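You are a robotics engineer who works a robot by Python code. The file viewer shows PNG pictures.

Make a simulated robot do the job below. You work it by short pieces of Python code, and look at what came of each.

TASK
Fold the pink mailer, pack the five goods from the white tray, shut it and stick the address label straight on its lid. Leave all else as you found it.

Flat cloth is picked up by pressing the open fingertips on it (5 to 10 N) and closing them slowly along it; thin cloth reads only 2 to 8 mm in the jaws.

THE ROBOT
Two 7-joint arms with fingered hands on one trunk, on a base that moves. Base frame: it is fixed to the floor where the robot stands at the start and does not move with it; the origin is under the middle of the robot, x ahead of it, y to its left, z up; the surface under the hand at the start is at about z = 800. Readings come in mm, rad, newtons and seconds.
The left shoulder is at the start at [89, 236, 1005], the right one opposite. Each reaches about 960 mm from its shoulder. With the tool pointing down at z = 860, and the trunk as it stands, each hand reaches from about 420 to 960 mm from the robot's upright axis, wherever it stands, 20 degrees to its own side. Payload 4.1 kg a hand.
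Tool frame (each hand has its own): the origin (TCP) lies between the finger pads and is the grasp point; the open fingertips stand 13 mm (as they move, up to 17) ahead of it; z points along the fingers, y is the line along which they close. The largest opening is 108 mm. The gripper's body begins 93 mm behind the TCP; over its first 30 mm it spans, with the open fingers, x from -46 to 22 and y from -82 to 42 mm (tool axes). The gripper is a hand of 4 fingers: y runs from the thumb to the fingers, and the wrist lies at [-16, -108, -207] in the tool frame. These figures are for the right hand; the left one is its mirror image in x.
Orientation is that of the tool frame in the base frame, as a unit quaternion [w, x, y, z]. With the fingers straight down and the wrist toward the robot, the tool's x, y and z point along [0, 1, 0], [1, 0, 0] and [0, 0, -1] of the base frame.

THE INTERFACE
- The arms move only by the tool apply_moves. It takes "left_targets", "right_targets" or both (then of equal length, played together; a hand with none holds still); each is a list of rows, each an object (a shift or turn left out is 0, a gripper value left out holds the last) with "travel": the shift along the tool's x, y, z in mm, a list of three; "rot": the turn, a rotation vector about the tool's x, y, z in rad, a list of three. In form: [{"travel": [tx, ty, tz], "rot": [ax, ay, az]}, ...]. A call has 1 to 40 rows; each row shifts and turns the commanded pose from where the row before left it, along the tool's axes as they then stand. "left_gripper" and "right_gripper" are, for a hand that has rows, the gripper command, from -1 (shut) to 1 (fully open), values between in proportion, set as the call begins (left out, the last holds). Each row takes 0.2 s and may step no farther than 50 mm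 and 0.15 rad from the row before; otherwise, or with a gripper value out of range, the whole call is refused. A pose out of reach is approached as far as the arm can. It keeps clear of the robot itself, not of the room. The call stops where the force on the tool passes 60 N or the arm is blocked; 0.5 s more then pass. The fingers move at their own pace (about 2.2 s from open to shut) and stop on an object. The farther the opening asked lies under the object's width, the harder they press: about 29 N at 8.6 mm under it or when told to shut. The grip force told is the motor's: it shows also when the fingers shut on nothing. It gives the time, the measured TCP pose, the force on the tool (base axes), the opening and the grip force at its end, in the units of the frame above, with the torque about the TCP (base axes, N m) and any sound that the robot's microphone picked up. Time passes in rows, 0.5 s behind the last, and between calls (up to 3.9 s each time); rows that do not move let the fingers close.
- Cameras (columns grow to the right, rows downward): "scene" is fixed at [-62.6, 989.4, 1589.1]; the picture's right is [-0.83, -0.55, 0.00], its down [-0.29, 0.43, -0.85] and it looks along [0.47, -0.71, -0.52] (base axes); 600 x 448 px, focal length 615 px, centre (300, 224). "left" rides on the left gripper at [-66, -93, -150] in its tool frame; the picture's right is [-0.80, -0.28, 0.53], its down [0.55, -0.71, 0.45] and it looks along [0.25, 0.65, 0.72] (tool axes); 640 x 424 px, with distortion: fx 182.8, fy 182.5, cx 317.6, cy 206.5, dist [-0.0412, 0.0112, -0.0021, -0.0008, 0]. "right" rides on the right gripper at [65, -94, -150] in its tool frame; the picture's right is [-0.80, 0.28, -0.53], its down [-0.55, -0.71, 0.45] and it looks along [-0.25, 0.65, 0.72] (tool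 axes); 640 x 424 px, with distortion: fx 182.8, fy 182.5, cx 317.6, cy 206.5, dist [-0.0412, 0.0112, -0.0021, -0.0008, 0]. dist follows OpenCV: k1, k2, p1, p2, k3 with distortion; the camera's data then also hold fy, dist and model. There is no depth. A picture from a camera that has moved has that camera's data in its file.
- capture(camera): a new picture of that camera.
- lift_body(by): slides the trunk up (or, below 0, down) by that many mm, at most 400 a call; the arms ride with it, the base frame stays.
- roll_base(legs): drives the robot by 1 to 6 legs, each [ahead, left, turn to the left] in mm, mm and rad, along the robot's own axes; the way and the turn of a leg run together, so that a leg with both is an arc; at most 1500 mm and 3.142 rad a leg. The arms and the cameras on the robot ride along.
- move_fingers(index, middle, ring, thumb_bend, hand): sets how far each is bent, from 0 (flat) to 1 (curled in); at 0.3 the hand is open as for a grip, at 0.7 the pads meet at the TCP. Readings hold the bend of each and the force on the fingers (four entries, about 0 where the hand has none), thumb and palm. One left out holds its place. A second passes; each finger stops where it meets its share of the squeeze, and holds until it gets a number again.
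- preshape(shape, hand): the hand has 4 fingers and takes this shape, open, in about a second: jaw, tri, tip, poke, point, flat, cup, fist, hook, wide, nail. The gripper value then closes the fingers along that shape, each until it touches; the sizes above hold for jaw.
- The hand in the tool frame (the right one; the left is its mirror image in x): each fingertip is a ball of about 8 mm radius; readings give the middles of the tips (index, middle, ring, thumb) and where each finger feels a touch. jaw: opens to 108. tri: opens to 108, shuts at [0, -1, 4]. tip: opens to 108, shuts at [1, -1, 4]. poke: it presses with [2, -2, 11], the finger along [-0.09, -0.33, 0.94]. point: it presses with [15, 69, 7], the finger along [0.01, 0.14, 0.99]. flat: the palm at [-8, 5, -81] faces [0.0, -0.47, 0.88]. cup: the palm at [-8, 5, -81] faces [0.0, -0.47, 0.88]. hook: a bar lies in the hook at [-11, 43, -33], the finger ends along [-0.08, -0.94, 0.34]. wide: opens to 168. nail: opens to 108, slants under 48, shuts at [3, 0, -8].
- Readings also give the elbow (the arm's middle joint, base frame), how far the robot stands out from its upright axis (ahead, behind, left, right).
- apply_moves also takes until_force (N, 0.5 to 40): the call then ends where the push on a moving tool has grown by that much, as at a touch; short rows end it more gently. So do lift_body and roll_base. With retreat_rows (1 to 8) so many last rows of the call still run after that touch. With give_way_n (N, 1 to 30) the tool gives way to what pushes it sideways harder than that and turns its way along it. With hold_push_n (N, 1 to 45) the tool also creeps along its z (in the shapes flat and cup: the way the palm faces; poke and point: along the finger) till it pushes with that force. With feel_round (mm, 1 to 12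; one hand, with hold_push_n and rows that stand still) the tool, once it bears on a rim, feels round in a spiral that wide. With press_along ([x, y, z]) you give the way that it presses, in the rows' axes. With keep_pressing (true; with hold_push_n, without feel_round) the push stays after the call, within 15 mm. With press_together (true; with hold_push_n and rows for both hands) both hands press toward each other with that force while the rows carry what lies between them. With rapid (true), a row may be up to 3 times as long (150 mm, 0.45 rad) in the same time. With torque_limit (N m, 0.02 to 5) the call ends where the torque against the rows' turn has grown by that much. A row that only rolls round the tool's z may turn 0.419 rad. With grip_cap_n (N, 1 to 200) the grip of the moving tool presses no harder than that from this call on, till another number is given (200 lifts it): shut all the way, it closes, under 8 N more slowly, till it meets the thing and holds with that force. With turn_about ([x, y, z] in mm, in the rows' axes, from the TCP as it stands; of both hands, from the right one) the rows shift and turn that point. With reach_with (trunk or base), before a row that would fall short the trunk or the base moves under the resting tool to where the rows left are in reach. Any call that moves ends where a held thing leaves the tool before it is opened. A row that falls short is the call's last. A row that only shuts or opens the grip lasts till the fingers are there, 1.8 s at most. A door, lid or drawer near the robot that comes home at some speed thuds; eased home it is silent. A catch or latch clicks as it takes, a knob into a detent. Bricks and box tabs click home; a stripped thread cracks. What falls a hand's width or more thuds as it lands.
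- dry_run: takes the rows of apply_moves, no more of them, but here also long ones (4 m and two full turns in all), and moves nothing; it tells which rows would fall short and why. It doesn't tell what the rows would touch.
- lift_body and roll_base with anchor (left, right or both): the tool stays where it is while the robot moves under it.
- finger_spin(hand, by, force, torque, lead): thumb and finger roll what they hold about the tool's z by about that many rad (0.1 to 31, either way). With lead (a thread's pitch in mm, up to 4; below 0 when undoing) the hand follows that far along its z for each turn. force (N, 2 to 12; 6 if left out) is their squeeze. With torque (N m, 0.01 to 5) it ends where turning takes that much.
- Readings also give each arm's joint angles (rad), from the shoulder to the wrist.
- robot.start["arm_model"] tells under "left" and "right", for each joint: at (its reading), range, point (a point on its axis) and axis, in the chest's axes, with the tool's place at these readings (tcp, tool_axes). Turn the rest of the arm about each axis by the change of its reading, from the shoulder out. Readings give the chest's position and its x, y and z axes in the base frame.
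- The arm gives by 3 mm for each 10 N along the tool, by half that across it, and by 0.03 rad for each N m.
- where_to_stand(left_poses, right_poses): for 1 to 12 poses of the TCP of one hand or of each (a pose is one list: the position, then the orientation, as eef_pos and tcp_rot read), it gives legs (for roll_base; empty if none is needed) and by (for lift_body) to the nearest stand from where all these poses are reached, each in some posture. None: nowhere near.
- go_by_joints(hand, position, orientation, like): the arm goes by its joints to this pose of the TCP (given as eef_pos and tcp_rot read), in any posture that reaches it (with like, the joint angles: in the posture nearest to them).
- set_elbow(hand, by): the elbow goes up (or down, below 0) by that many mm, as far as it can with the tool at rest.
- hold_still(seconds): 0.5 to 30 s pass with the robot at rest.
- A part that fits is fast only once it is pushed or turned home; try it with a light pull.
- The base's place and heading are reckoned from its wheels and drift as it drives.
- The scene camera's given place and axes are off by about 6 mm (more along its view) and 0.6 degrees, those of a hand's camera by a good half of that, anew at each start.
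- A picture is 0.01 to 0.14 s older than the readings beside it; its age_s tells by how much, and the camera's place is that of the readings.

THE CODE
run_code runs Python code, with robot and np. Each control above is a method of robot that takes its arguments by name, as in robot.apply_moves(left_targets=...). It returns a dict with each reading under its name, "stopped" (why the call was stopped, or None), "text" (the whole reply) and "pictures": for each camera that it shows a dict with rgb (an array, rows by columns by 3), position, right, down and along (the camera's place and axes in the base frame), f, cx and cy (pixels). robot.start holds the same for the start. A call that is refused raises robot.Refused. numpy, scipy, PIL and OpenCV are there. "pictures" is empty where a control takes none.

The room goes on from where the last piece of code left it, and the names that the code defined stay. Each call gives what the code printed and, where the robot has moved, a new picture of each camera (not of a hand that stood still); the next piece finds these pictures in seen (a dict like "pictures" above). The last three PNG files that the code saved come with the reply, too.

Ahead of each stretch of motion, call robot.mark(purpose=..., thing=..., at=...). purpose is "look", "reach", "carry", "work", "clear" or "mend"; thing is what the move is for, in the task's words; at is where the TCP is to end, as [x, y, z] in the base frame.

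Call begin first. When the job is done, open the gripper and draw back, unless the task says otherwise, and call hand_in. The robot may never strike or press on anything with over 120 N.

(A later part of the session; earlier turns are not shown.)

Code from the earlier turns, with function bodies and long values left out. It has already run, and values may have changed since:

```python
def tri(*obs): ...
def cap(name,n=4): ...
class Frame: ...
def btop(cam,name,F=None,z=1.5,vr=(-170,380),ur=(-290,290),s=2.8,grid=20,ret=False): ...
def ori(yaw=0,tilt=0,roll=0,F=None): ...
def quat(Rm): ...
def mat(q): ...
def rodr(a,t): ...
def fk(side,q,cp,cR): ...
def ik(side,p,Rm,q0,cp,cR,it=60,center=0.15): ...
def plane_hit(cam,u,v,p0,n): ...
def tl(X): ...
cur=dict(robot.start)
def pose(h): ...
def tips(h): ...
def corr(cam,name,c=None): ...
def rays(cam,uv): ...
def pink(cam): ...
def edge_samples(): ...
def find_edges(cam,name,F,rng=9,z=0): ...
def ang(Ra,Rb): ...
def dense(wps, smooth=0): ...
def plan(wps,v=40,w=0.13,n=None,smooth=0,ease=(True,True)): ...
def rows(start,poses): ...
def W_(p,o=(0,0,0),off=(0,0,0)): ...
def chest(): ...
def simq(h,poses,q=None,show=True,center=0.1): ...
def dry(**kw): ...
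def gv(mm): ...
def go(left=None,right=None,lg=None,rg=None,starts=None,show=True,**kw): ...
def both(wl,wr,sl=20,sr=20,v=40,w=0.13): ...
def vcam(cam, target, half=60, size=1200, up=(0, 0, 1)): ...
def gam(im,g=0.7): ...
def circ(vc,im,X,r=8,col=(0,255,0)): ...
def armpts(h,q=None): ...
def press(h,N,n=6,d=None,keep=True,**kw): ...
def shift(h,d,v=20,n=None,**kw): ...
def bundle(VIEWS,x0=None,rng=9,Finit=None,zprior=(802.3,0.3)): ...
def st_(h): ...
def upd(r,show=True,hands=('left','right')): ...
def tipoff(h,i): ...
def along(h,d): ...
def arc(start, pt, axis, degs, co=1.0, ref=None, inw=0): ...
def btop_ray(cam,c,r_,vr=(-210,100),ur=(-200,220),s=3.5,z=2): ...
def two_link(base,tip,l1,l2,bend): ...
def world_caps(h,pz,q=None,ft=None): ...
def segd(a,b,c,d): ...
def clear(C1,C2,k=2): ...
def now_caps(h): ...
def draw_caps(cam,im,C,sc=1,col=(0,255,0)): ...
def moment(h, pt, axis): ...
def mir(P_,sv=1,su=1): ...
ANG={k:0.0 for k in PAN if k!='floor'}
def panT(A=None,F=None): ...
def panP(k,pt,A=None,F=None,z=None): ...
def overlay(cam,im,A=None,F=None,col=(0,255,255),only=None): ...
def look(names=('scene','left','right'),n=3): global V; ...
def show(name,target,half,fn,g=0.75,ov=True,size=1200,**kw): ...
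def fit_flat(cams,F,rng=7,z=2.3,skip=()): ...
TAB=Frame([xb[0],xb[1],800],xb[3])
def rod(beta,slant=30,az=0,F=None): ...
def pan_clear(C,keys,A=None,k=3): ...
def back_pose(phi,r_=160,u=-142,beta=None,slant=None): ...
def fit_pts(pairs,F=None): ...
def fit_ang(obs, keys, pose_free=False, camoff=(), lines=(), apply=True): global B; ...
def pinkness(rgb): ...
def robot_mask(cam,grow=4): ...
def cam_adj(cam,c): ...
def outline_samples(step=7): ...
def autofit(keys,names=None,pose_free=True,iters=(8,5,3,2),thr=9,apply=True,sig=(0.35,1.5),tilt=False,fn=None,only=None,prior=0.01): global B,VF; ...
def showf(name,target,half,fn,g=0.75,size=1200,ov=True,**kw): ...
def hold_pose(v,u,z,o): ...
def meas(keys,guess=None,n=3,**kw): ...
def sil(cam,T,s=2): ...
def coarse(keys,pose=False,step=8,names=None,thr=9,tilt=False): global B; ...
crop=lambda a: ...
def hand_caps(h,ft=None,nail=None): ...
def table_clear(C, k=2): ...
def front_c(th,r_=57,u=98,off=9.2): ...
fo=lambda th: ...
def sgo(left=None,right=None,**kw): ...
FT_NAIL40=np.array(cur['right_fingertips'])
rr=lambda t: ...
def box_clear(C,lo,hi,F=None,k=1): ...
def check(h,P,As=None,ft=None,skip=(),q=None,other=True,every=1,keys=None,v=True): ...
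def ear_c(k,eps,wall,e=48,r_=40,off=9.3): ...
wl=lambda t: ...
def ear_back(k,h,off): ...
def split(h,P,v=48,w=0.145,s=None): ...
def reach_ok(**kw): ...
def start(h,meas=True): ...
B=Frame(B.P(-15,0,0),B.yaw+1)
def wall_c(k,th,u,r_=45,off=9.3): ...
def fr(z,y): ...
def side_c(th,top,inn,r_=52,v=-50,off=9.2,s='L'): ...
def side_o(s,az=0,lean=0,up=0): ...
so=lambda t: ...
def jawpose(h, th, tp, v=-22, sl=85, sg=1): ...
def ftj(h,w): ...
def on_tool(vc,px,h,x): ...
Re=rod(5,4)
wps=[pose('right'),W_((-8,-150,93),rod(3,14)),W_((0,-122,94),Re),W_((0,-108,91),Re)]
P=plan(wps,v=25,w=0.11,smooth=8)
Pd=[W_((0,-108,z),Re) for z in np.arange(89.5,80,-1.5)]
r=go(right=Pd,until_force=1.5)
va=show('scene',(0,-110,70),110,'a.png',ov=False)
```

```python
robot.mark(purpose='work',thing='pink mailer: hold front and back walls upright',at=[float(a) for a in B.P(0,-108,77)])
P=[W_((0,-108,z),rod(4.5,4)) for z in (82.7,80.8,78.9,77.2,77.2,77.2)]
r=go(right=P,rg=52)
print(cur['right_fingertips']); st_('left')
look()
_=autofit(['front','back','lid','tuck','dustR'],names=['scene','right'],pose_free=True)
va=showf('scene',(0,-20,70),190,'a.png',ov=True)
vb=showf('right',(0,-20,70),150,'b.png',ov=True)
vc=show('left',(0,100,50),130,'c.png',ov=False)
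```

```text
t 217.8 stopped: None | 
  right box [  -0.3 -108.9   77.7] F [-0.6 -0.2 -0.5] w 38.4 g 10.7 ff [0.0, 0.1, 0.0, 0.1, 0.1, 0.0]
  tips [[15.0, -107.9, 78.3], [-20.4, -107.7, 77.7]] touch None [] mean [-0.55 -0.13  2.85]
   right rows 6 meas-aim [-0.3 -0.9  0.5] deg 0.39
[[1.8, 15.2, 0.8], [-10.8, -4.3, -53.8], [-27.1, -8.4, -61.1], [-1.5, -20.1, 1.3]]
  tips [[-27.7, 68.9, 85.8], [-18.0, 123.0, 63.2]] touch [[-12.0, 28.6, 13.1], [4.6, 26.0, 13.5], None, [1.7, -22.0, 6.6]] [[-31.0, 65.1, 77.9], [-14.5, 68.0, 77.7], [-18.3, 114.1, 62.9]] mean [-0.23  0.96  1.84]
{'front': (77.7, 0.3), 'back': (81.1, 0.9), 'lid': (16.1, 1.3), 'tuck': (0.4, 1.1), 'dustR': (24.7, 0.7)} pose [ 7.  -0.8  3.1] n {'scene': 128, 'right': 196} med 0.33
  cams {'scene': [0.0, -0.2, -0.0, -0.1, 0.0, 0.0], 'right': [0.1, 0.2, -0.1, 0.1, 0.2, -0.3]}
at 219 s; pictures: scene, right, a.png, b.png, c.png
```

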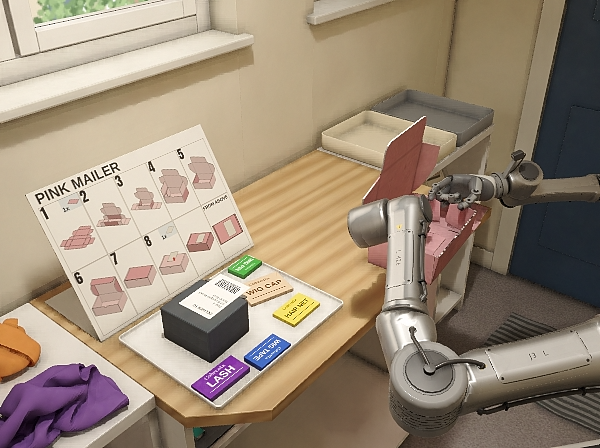

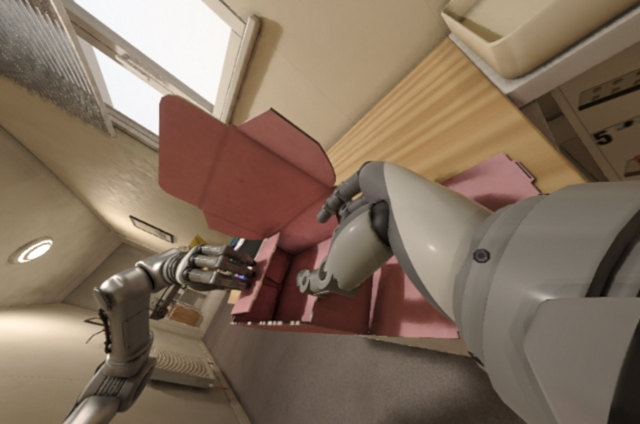

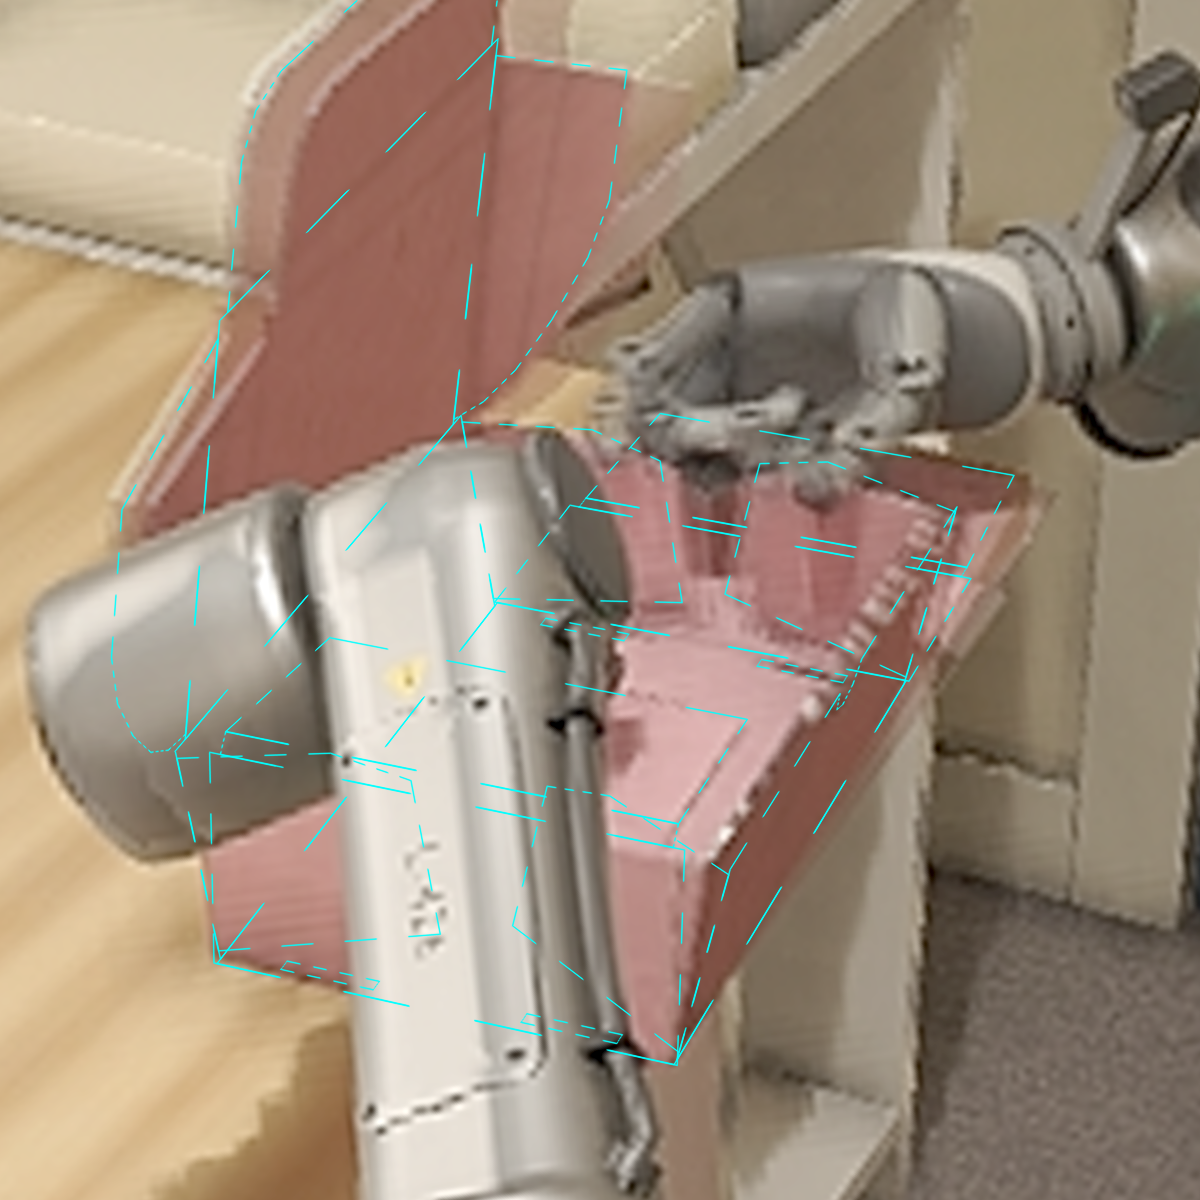

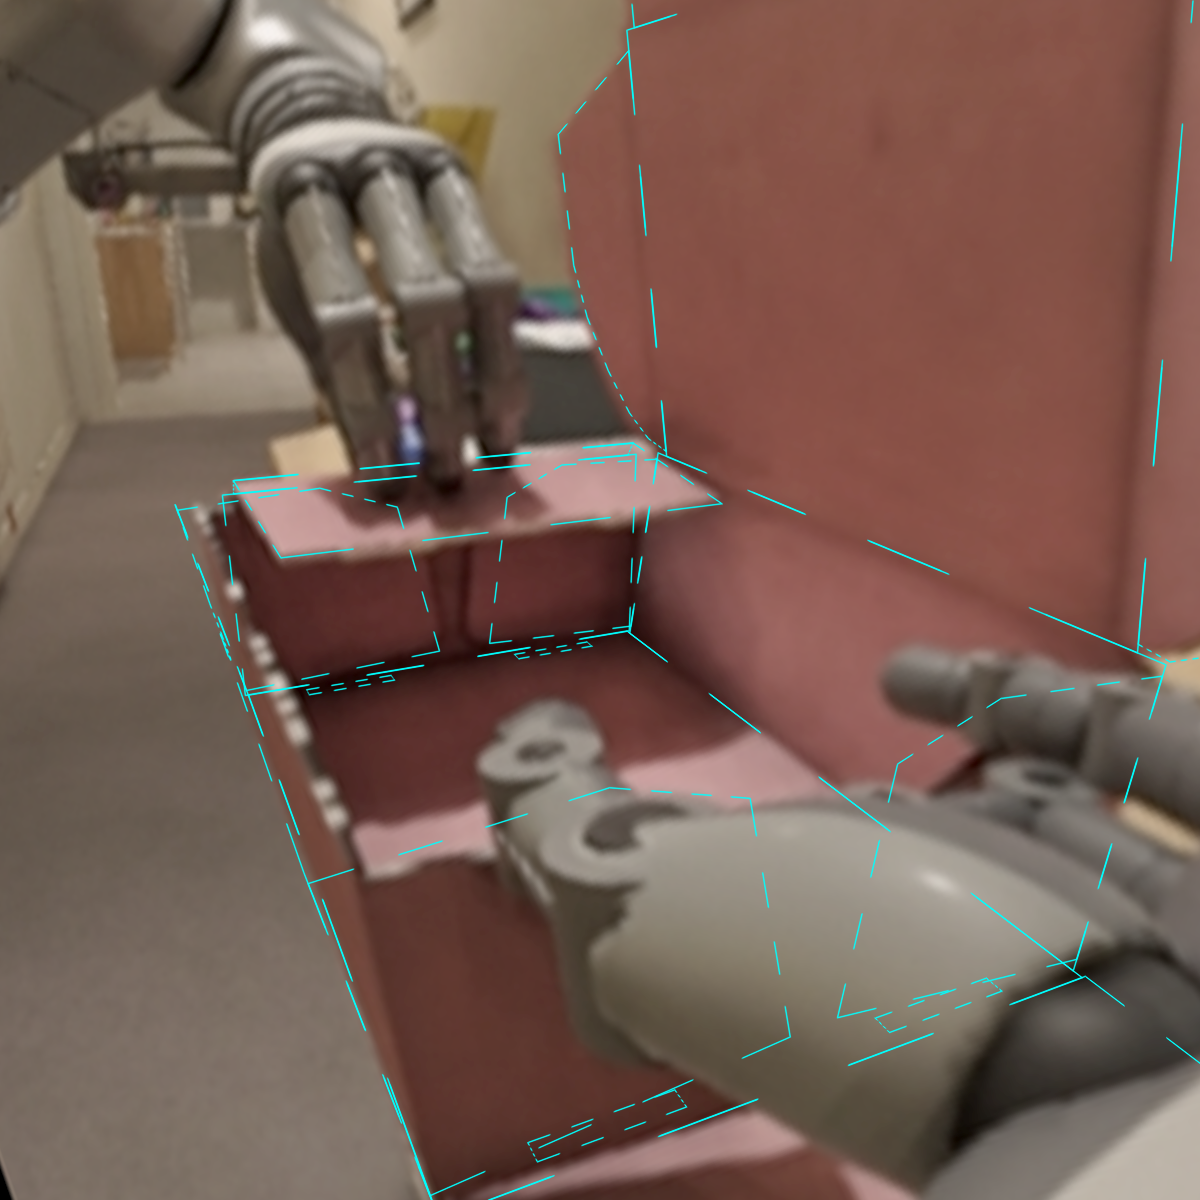

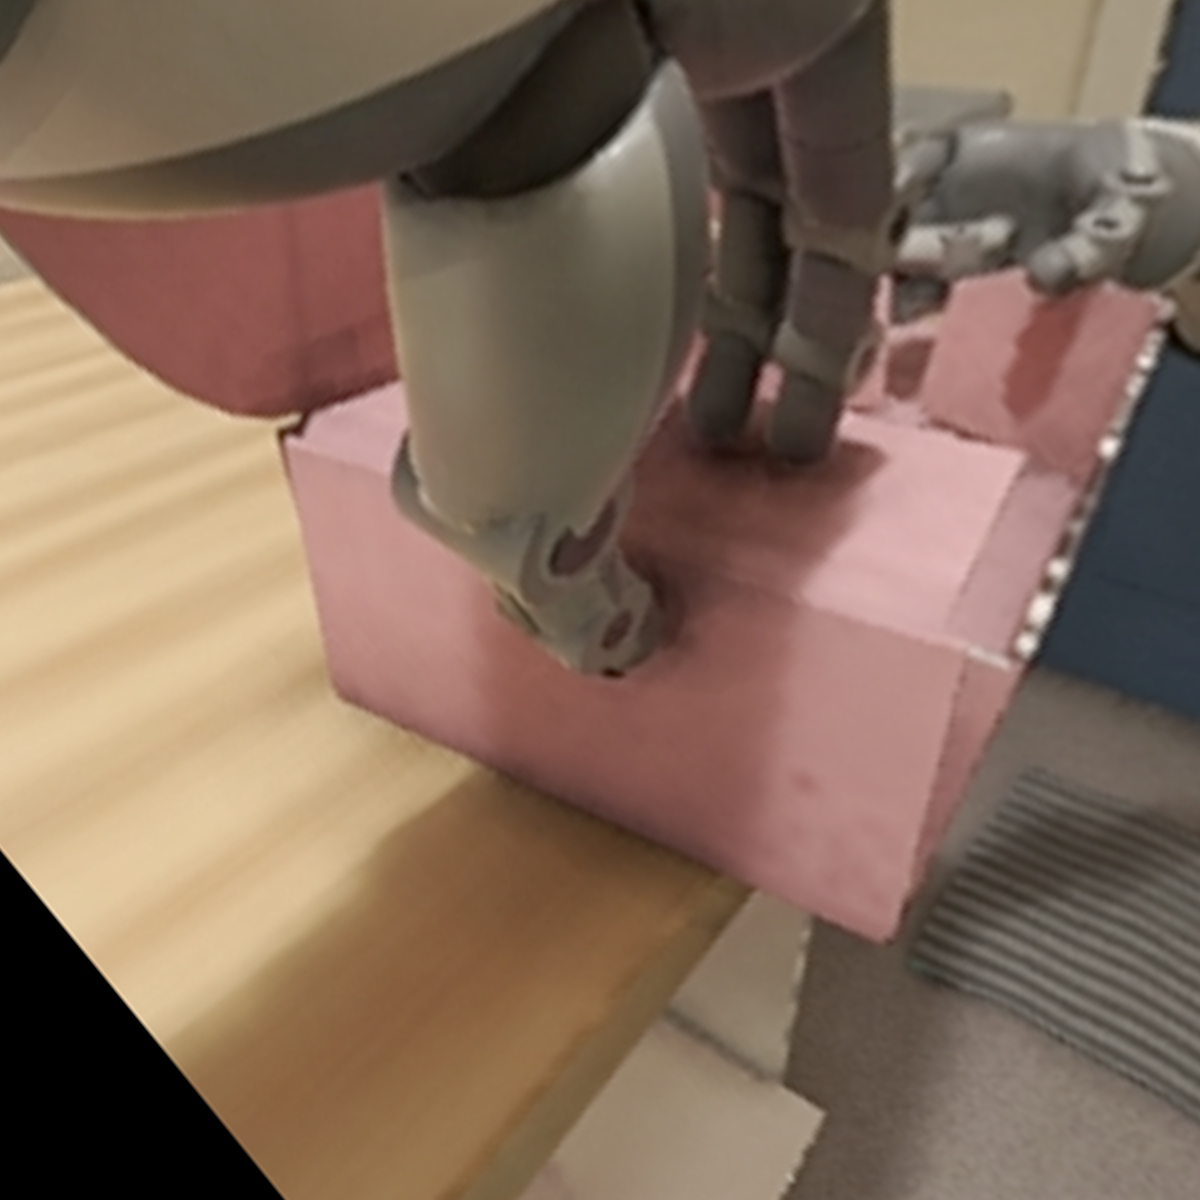

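```python
upd(robot.hold_still(seconds=0.5))
print(cur['right_fingertips'],cur['right_bend'])
look()
ANG.update(front=84,back=86)
_=autofit(['front','back','lid','tuck','dustR'],names=['scene','right','left'],pose_free=True)
print(np.round(TAB.inv(B.o),1), round(B.yaw-TAB.yaw,2)); st_('left'); st_('right')
va=showf('scene',(0,-20,70),190,'a.png',ov=True)
vb=showf('right',(0,-20,70),150,'b.png',ov=True)
vc=showf('left',(0,100,50),130,'c.png',ov=True)
```

```text
t 219.4 stopped: None | 
  left box [-22.3  99.   78.5] F [-0.2 -0.1  1.7] w 41.0 g 0.1 ff [1.9, 0.0, 0.1, 0.0, 0.0, 0.0]
  right box [ -13.4 -107.3   79.6] F [-2.7 -0.4  6.1] w 58.0 g 0.1 ff [4.7, 0.0, 0.0, 0.0, 1.8, 0.0]
  tips [[-32.7, 72.5, 86.7], [-19.0, 123.1, 63.8]] touch [[-13.0, 27.7, 13.1], None, None, None] [[-35.6, 68.5, 77.7]] mean [-0.32 -0.06  1.51]
  tips [[21.7, -104.4, 75.9], [-47.6, -102.4, 78.8]] touch [[-5.1, 44.7, -11.8], None, None, [-9.7, -39.6, -11.4]] [[30.1, -121.9, 72.1], [-54.2, -117.0, 73.7]] mean [-2.19 -0.85  6.74]
[[-0.8, 35.0, 5.0], [-9.7, -4.2, -50.9], [-26.8, -8.3, -60.1], [-3.1, -34.3, 3.1]] [0.49, 0.93, 0.95, 0.46]
{'front': (84.8, 0.4), 'back': (83.4, 0.7), 'lid': (16.9, 1.0), 'tuck': (0.2, 0.8), 'dustR': (26.1, 0.6)} pose [-2.3 -1.1  0.4] n {'scene': 178, 'right': 199, 'left': 189} med 0.37
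  cams {'scene': [-0.1, -0.0, -0.1, 0.0, 0.1, -0.0], 'right': [-0.2, 0.1, -0.1, 0.3, 0.3, -0.3], 'left': [-0.1, 0.2, 0.3, -0.0, 0.6, 0.2]}
[-142.9   17.4    0. ] 5.75
  tips [[-29.8, 73.8, 86.7], [-15.7, 124.2, 63.8]] touch [[-13.0, 27.7, 13.1], None, None, None] [[-32.7, 69.8, 77.7]] mean [-0.32 -0.06  1.51]
  tips [[23.1, -103.5, 75.9], [-46.1, -101.0, 78.8]] touch [[-5.1, 44.7, -11.8], None, None, [-9.7, -39.6, -11.4]] [[31.5, -121.1, 72.1], [-52.8, -115.5, 73.7]] mean [-2.2  -0.84  6.74]
at 220 s; pictures: scene, right, left, a.png, b.png, c.png
```

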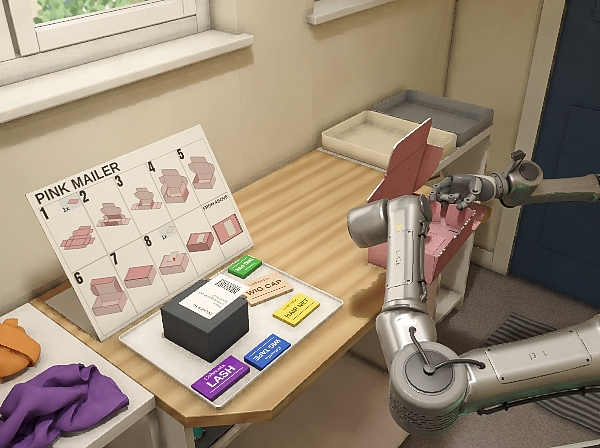

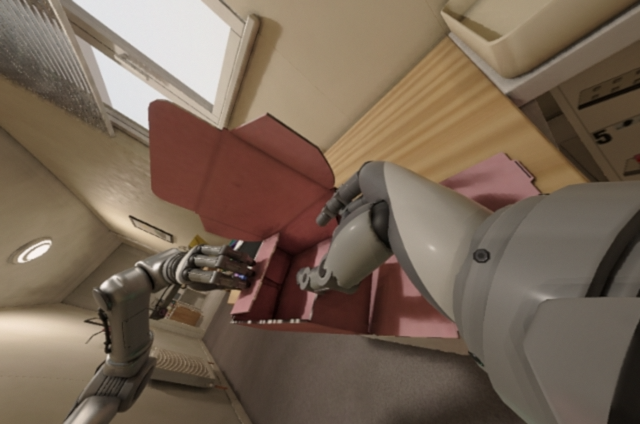

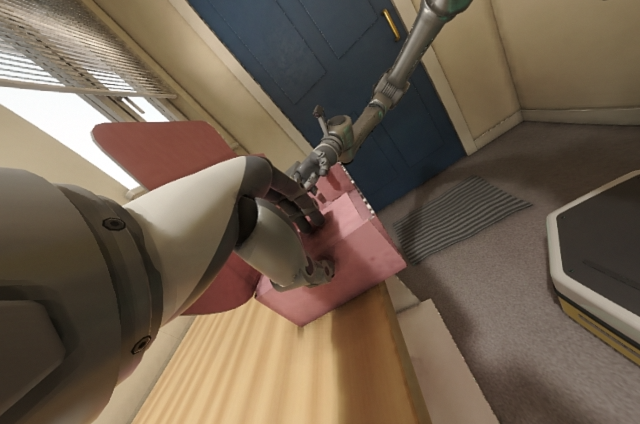

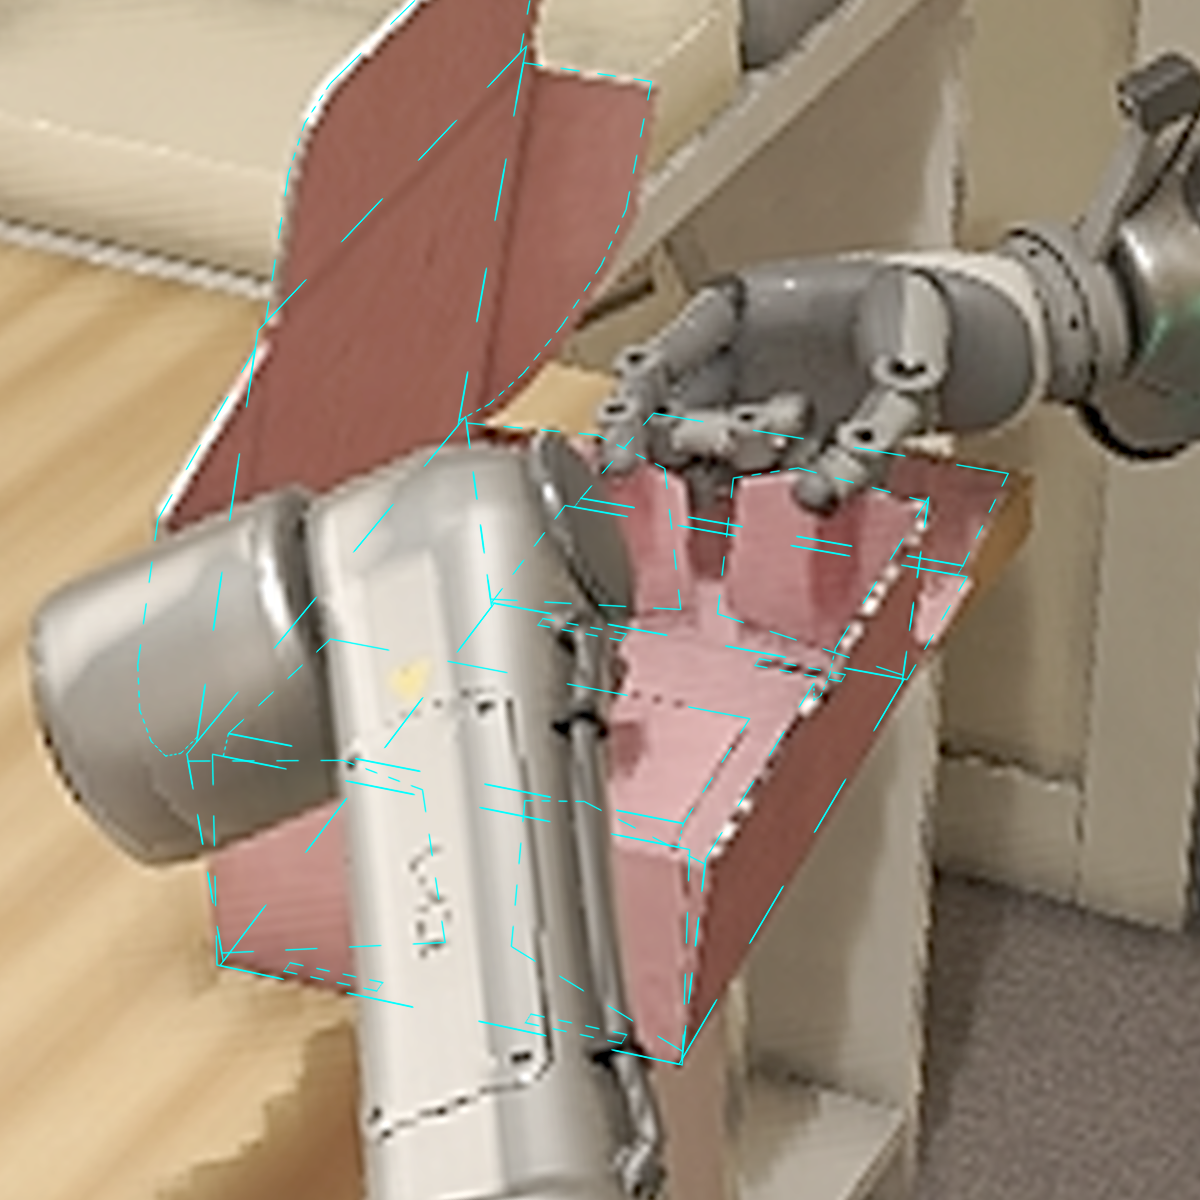

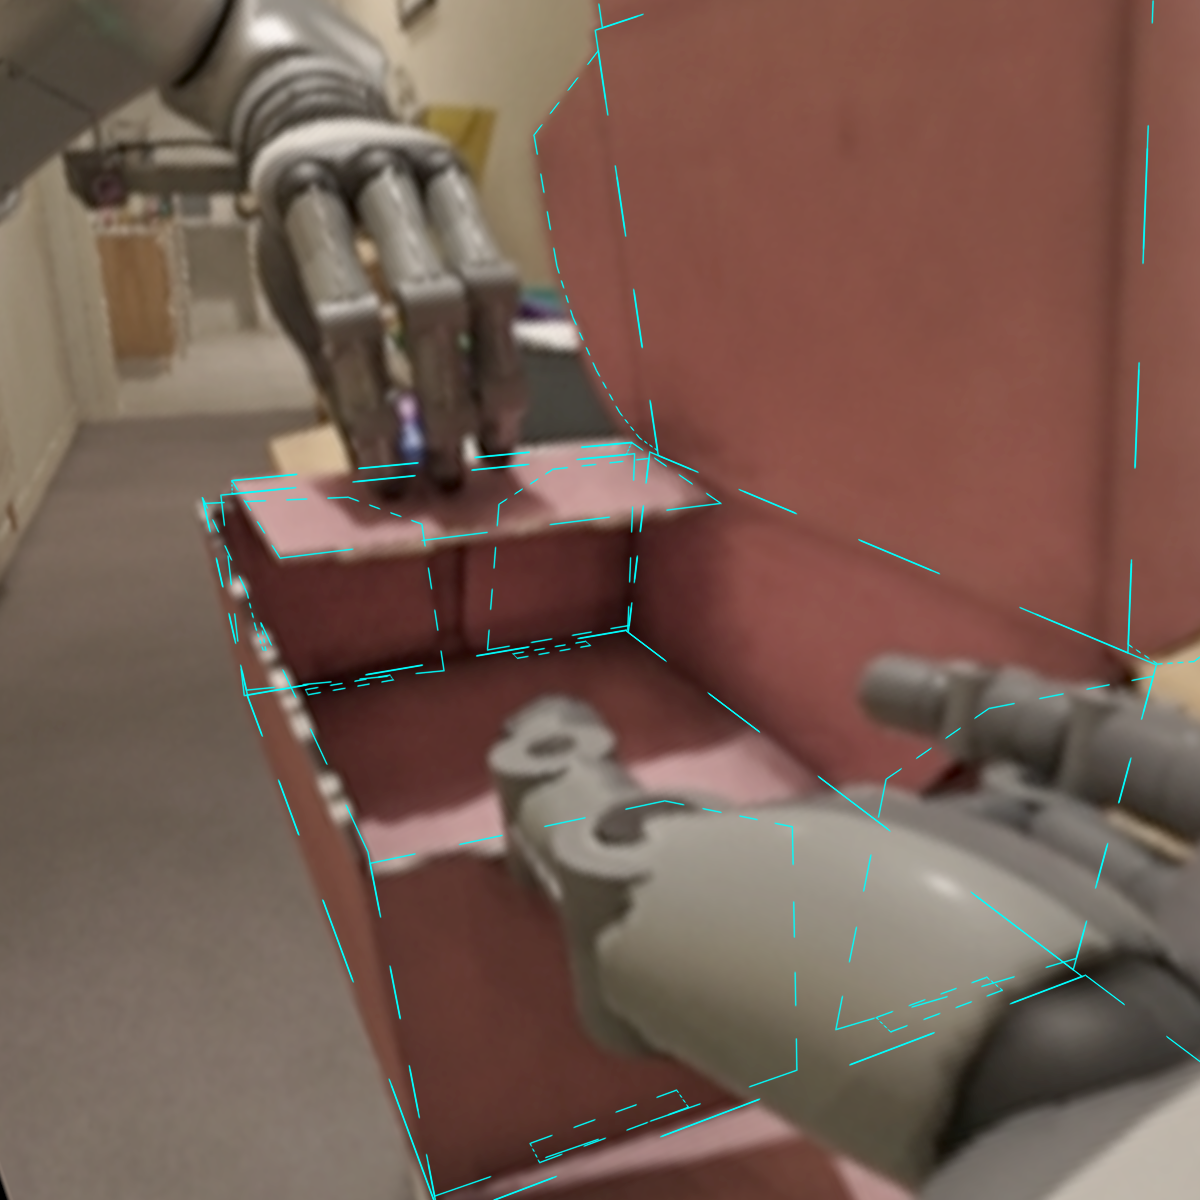

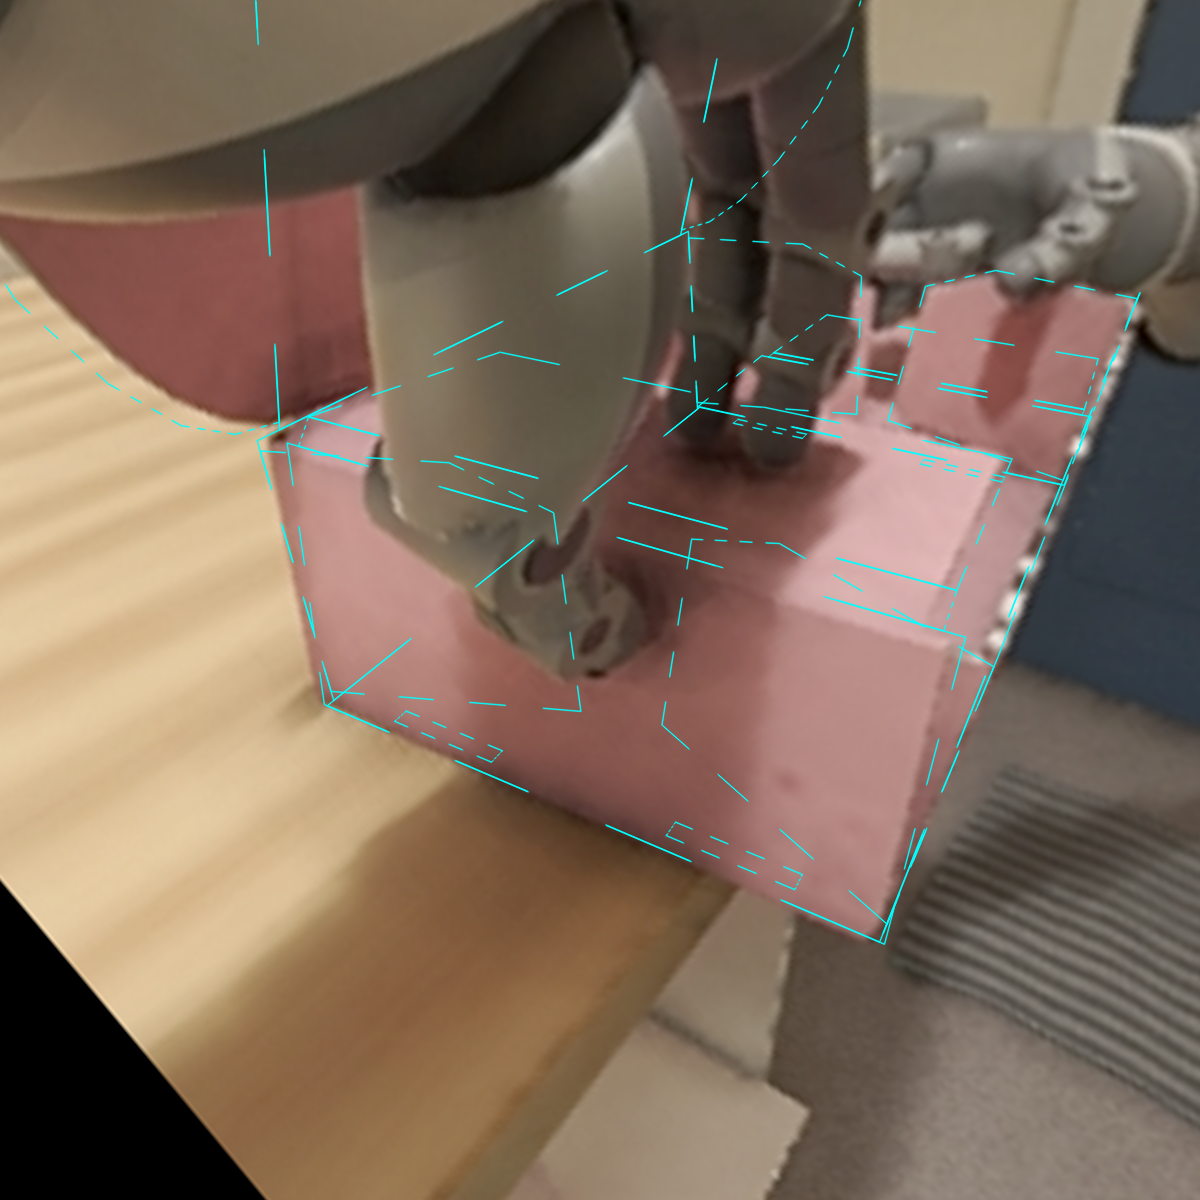

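```python
ANG.update(front=84,back=89,lid=11,eFL=92,eBL=92)
_=autofit(['front','back','lid','tuck','dustR','dustL','outL'],names=['scene','right','left'],pose_free=True,iters=(5,3,2))
print(np.round(TAB.inv(B.o),1), round(B.yaw-TAB.yaw,2)); st_('left')
robot.mark(purpose='work',thing='pink mailer: left inner wall',at=[float(a) for a in B.P(-22,112,38)])
pa,wa=jawpose('left',(127.5,43),(72.5,63)); print(wa)
P=plan([pose('left'),pa],v=6,w=0.05,ease=(False,True)); print(len(P))
r=sgo(left=P,until_force=8)
print(np.round(B.inv(tips('left')),1)); st_('right')
look()
vb=show('right',(0,70,50),110,'b.png',ov=False,g=0.55)
vc=show('left',(0,100,50),130,'c.png',ov=False)
```

```text
{'front': (84.8, 0.3), 'back': (84.7, 0.7), 'lid': (15.2, 1.0), 'tuck': (0.2, 0.8), 'dustR': (25.4, 0.6), 'dustL': (0.1, 0.9), 'outL': (90.4, 0.7)} pose [ 0.3 -0.2  0. ] n {'scene': 183, 'right': 201, 'left': 193} med 0.36
  cams {'scene': [-0.0, -0.0, -0.1, 0.0, 0.0, -0.0], 'right': [-0.1, 0.1, -0.0, 0.1, 0.0, -0.3], 'left': [-0.1, 0.1, 0.4, -0.0, 0.5, 0.0]}
[-142.6   17.2    0. ] 5.77
  tips [[-30.1, 74.0, 86.7], [-16.0, 124.4, 63.8]] touch [[-13.0, 27.7, 13.1], None, None, None] [[-33.0, 70.0, 77.7]] mean [-0.32 -0.06  1.51]
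42.306961809326395
4
t 220.4 stopped: stopped in row 2 (right hand): the held thing left the tool; the commanded pose is now the measured one | 
  left box [-20.5 101.2  74.2] F [0.  0.  1.5] w 40.9 g 0.0 ff [1.6, 0.0, 0.1, 0.1, 0.0, 0.0]
  tips [[-31.1, 74.8, 82.2], [-17.2, 125.5, 59.7]] touch [[-11.5, 26.1, 12.3], None, None, None] [[-32.5, 72.6, 73.4]] mean [0. 0. 0.]
   left rows 4 meas-aim [ 1.7  0.4 18. ] deg 6.08
[[-31.1  74.8  82.2]
 [-13.   74.4  84. ]
 [  6.4  75.3  87.9]
 [-17.2 125.5  59.7]]
  tips [[21.7, -104.5, 76.5], [-46.0, -100.6, 78.6]] touch [[-4.6, 45.3, -12.3], None, None, [-11.1, -41.0, -16.6]] [[31.4, -121.5, 72.7], [-55.2, -120.5, 72.9]] mean [0. 0. 0.]
at 220 s; pictures: scene, b.png, c.png
```

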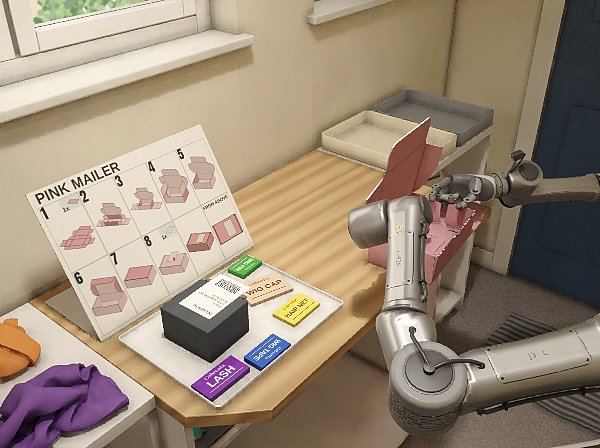

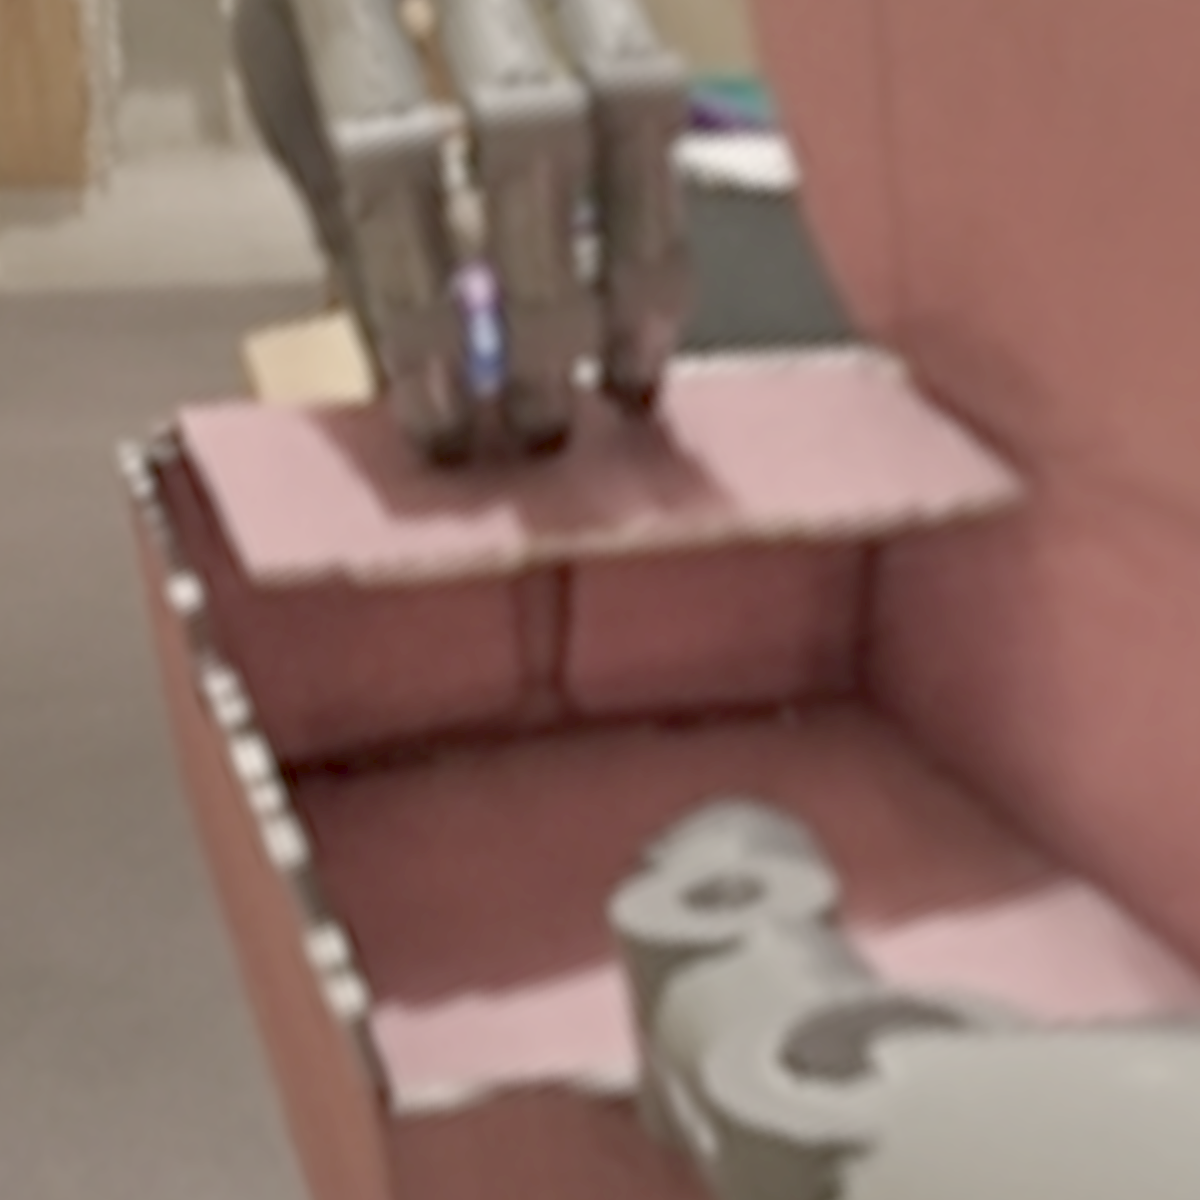

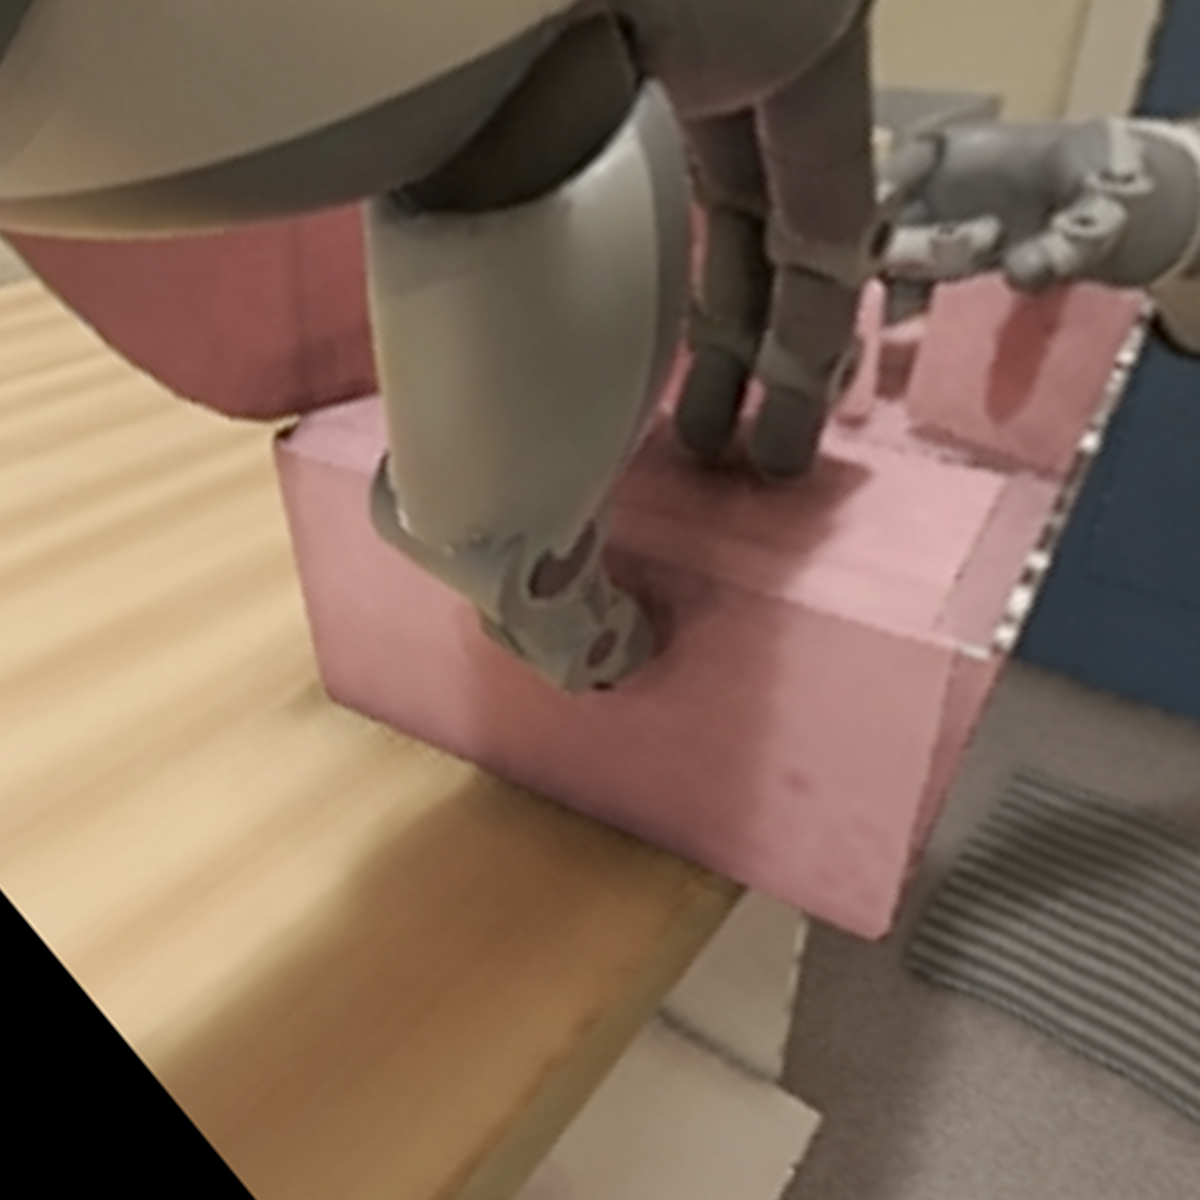

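```python
def goto(h,pz,v=6,w=0.05,tries=3,**kw):
    for t in range(tries):
        P=plan([pose(h),pz],v=v,w=w,ease=(False,True))
        r=sgo(**{h:P},**kw)
        if not(r['stopped'] and 'held thing' in r['stopped']): break
    for l in r['text'].split('\n'):
        if any(k in l.lower() for k in('sound','click','heard','thud')): print('SOUND:',l)
    return r
r=goto('left',pa,until_force=8)
if r['stopped'] is None:
    pb,wb=jawpose('left',(128.5,42),(82.5,45.5)); print(wb)
    r=goto('left',pb,until_force=10,lg=wb)
print(np.round(B.inv(tips('left')),1)); st_('right')
look()
vb=show('right',(0,70,50),110,'b.png',ov=False,g=0.55)
vc=show('left',(0,100,50),130,'c.png',ov=False)
```

```text
t 221.7 stopped: None | 
  left box [-22.1  99.7  58.5] F [-0.1 -0.   2.5] w 41.5 g 0.1 ff [1.9, 0.2, 0.1, 0.0, 0.0, 0.1]
  tips [[-31.2, 73.0, 63.0], [-20.4, 126.0, 45.7]] touch [[-8.0, 23.0, 8.0], None, None, None] [[-29.4, 75.2, 58.2]] mean [0. 0. 0.]
   left rows 4 meas-aim [ 0.1 -1.1  2.3] deg 0.19
29.682638508658453
t 223.6 stopped: None | 
  left box [-20.9 107.5  46.5] F [0.9 0.7 0.9] w 27.3 g 3.9 ff [1.6, 1.3, 0.3, 0.1, 4.1, 0.0]
  tips [[-29.0, 87.1, 42.8], [-19.7, 125.6, 42.5]] touch [[-7.9, 15.5, 5.3], [9.1, 14.0, 6.1], [27.8, 11.8, 2.5], [0.2, -11.2, 2.6]] [[-28.3, 91.7, 41.7], [-11.3, 93.2, 42.2], [7.0, 95.8, 47.2], [-20.4, 118.5, 43.1]] mean [0. 0. 0.]
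   left rows 7 meas-aim [ 1.4  2.2 -0.6] deg 0.21
[[-29.   87.1  42.8]
 [ -9.9  87.7  43.9]
 [  5.9  89.4  49.2]
 [-19.7 125.6  42.5]]
  tips [[20.8, -105.5, 77.4], [-46.3, -101.8, 79.0]] touch [[-4.6, 44.6, -12.1], None, None, [-10.5, -38.7, -13.2]] [[30.4, -122.4, 73.0], [-53.0, -118.5, 73.4]] mean [0. 0. 0.]
at 224 s; pictures: scene, left, b.png, c.png
```

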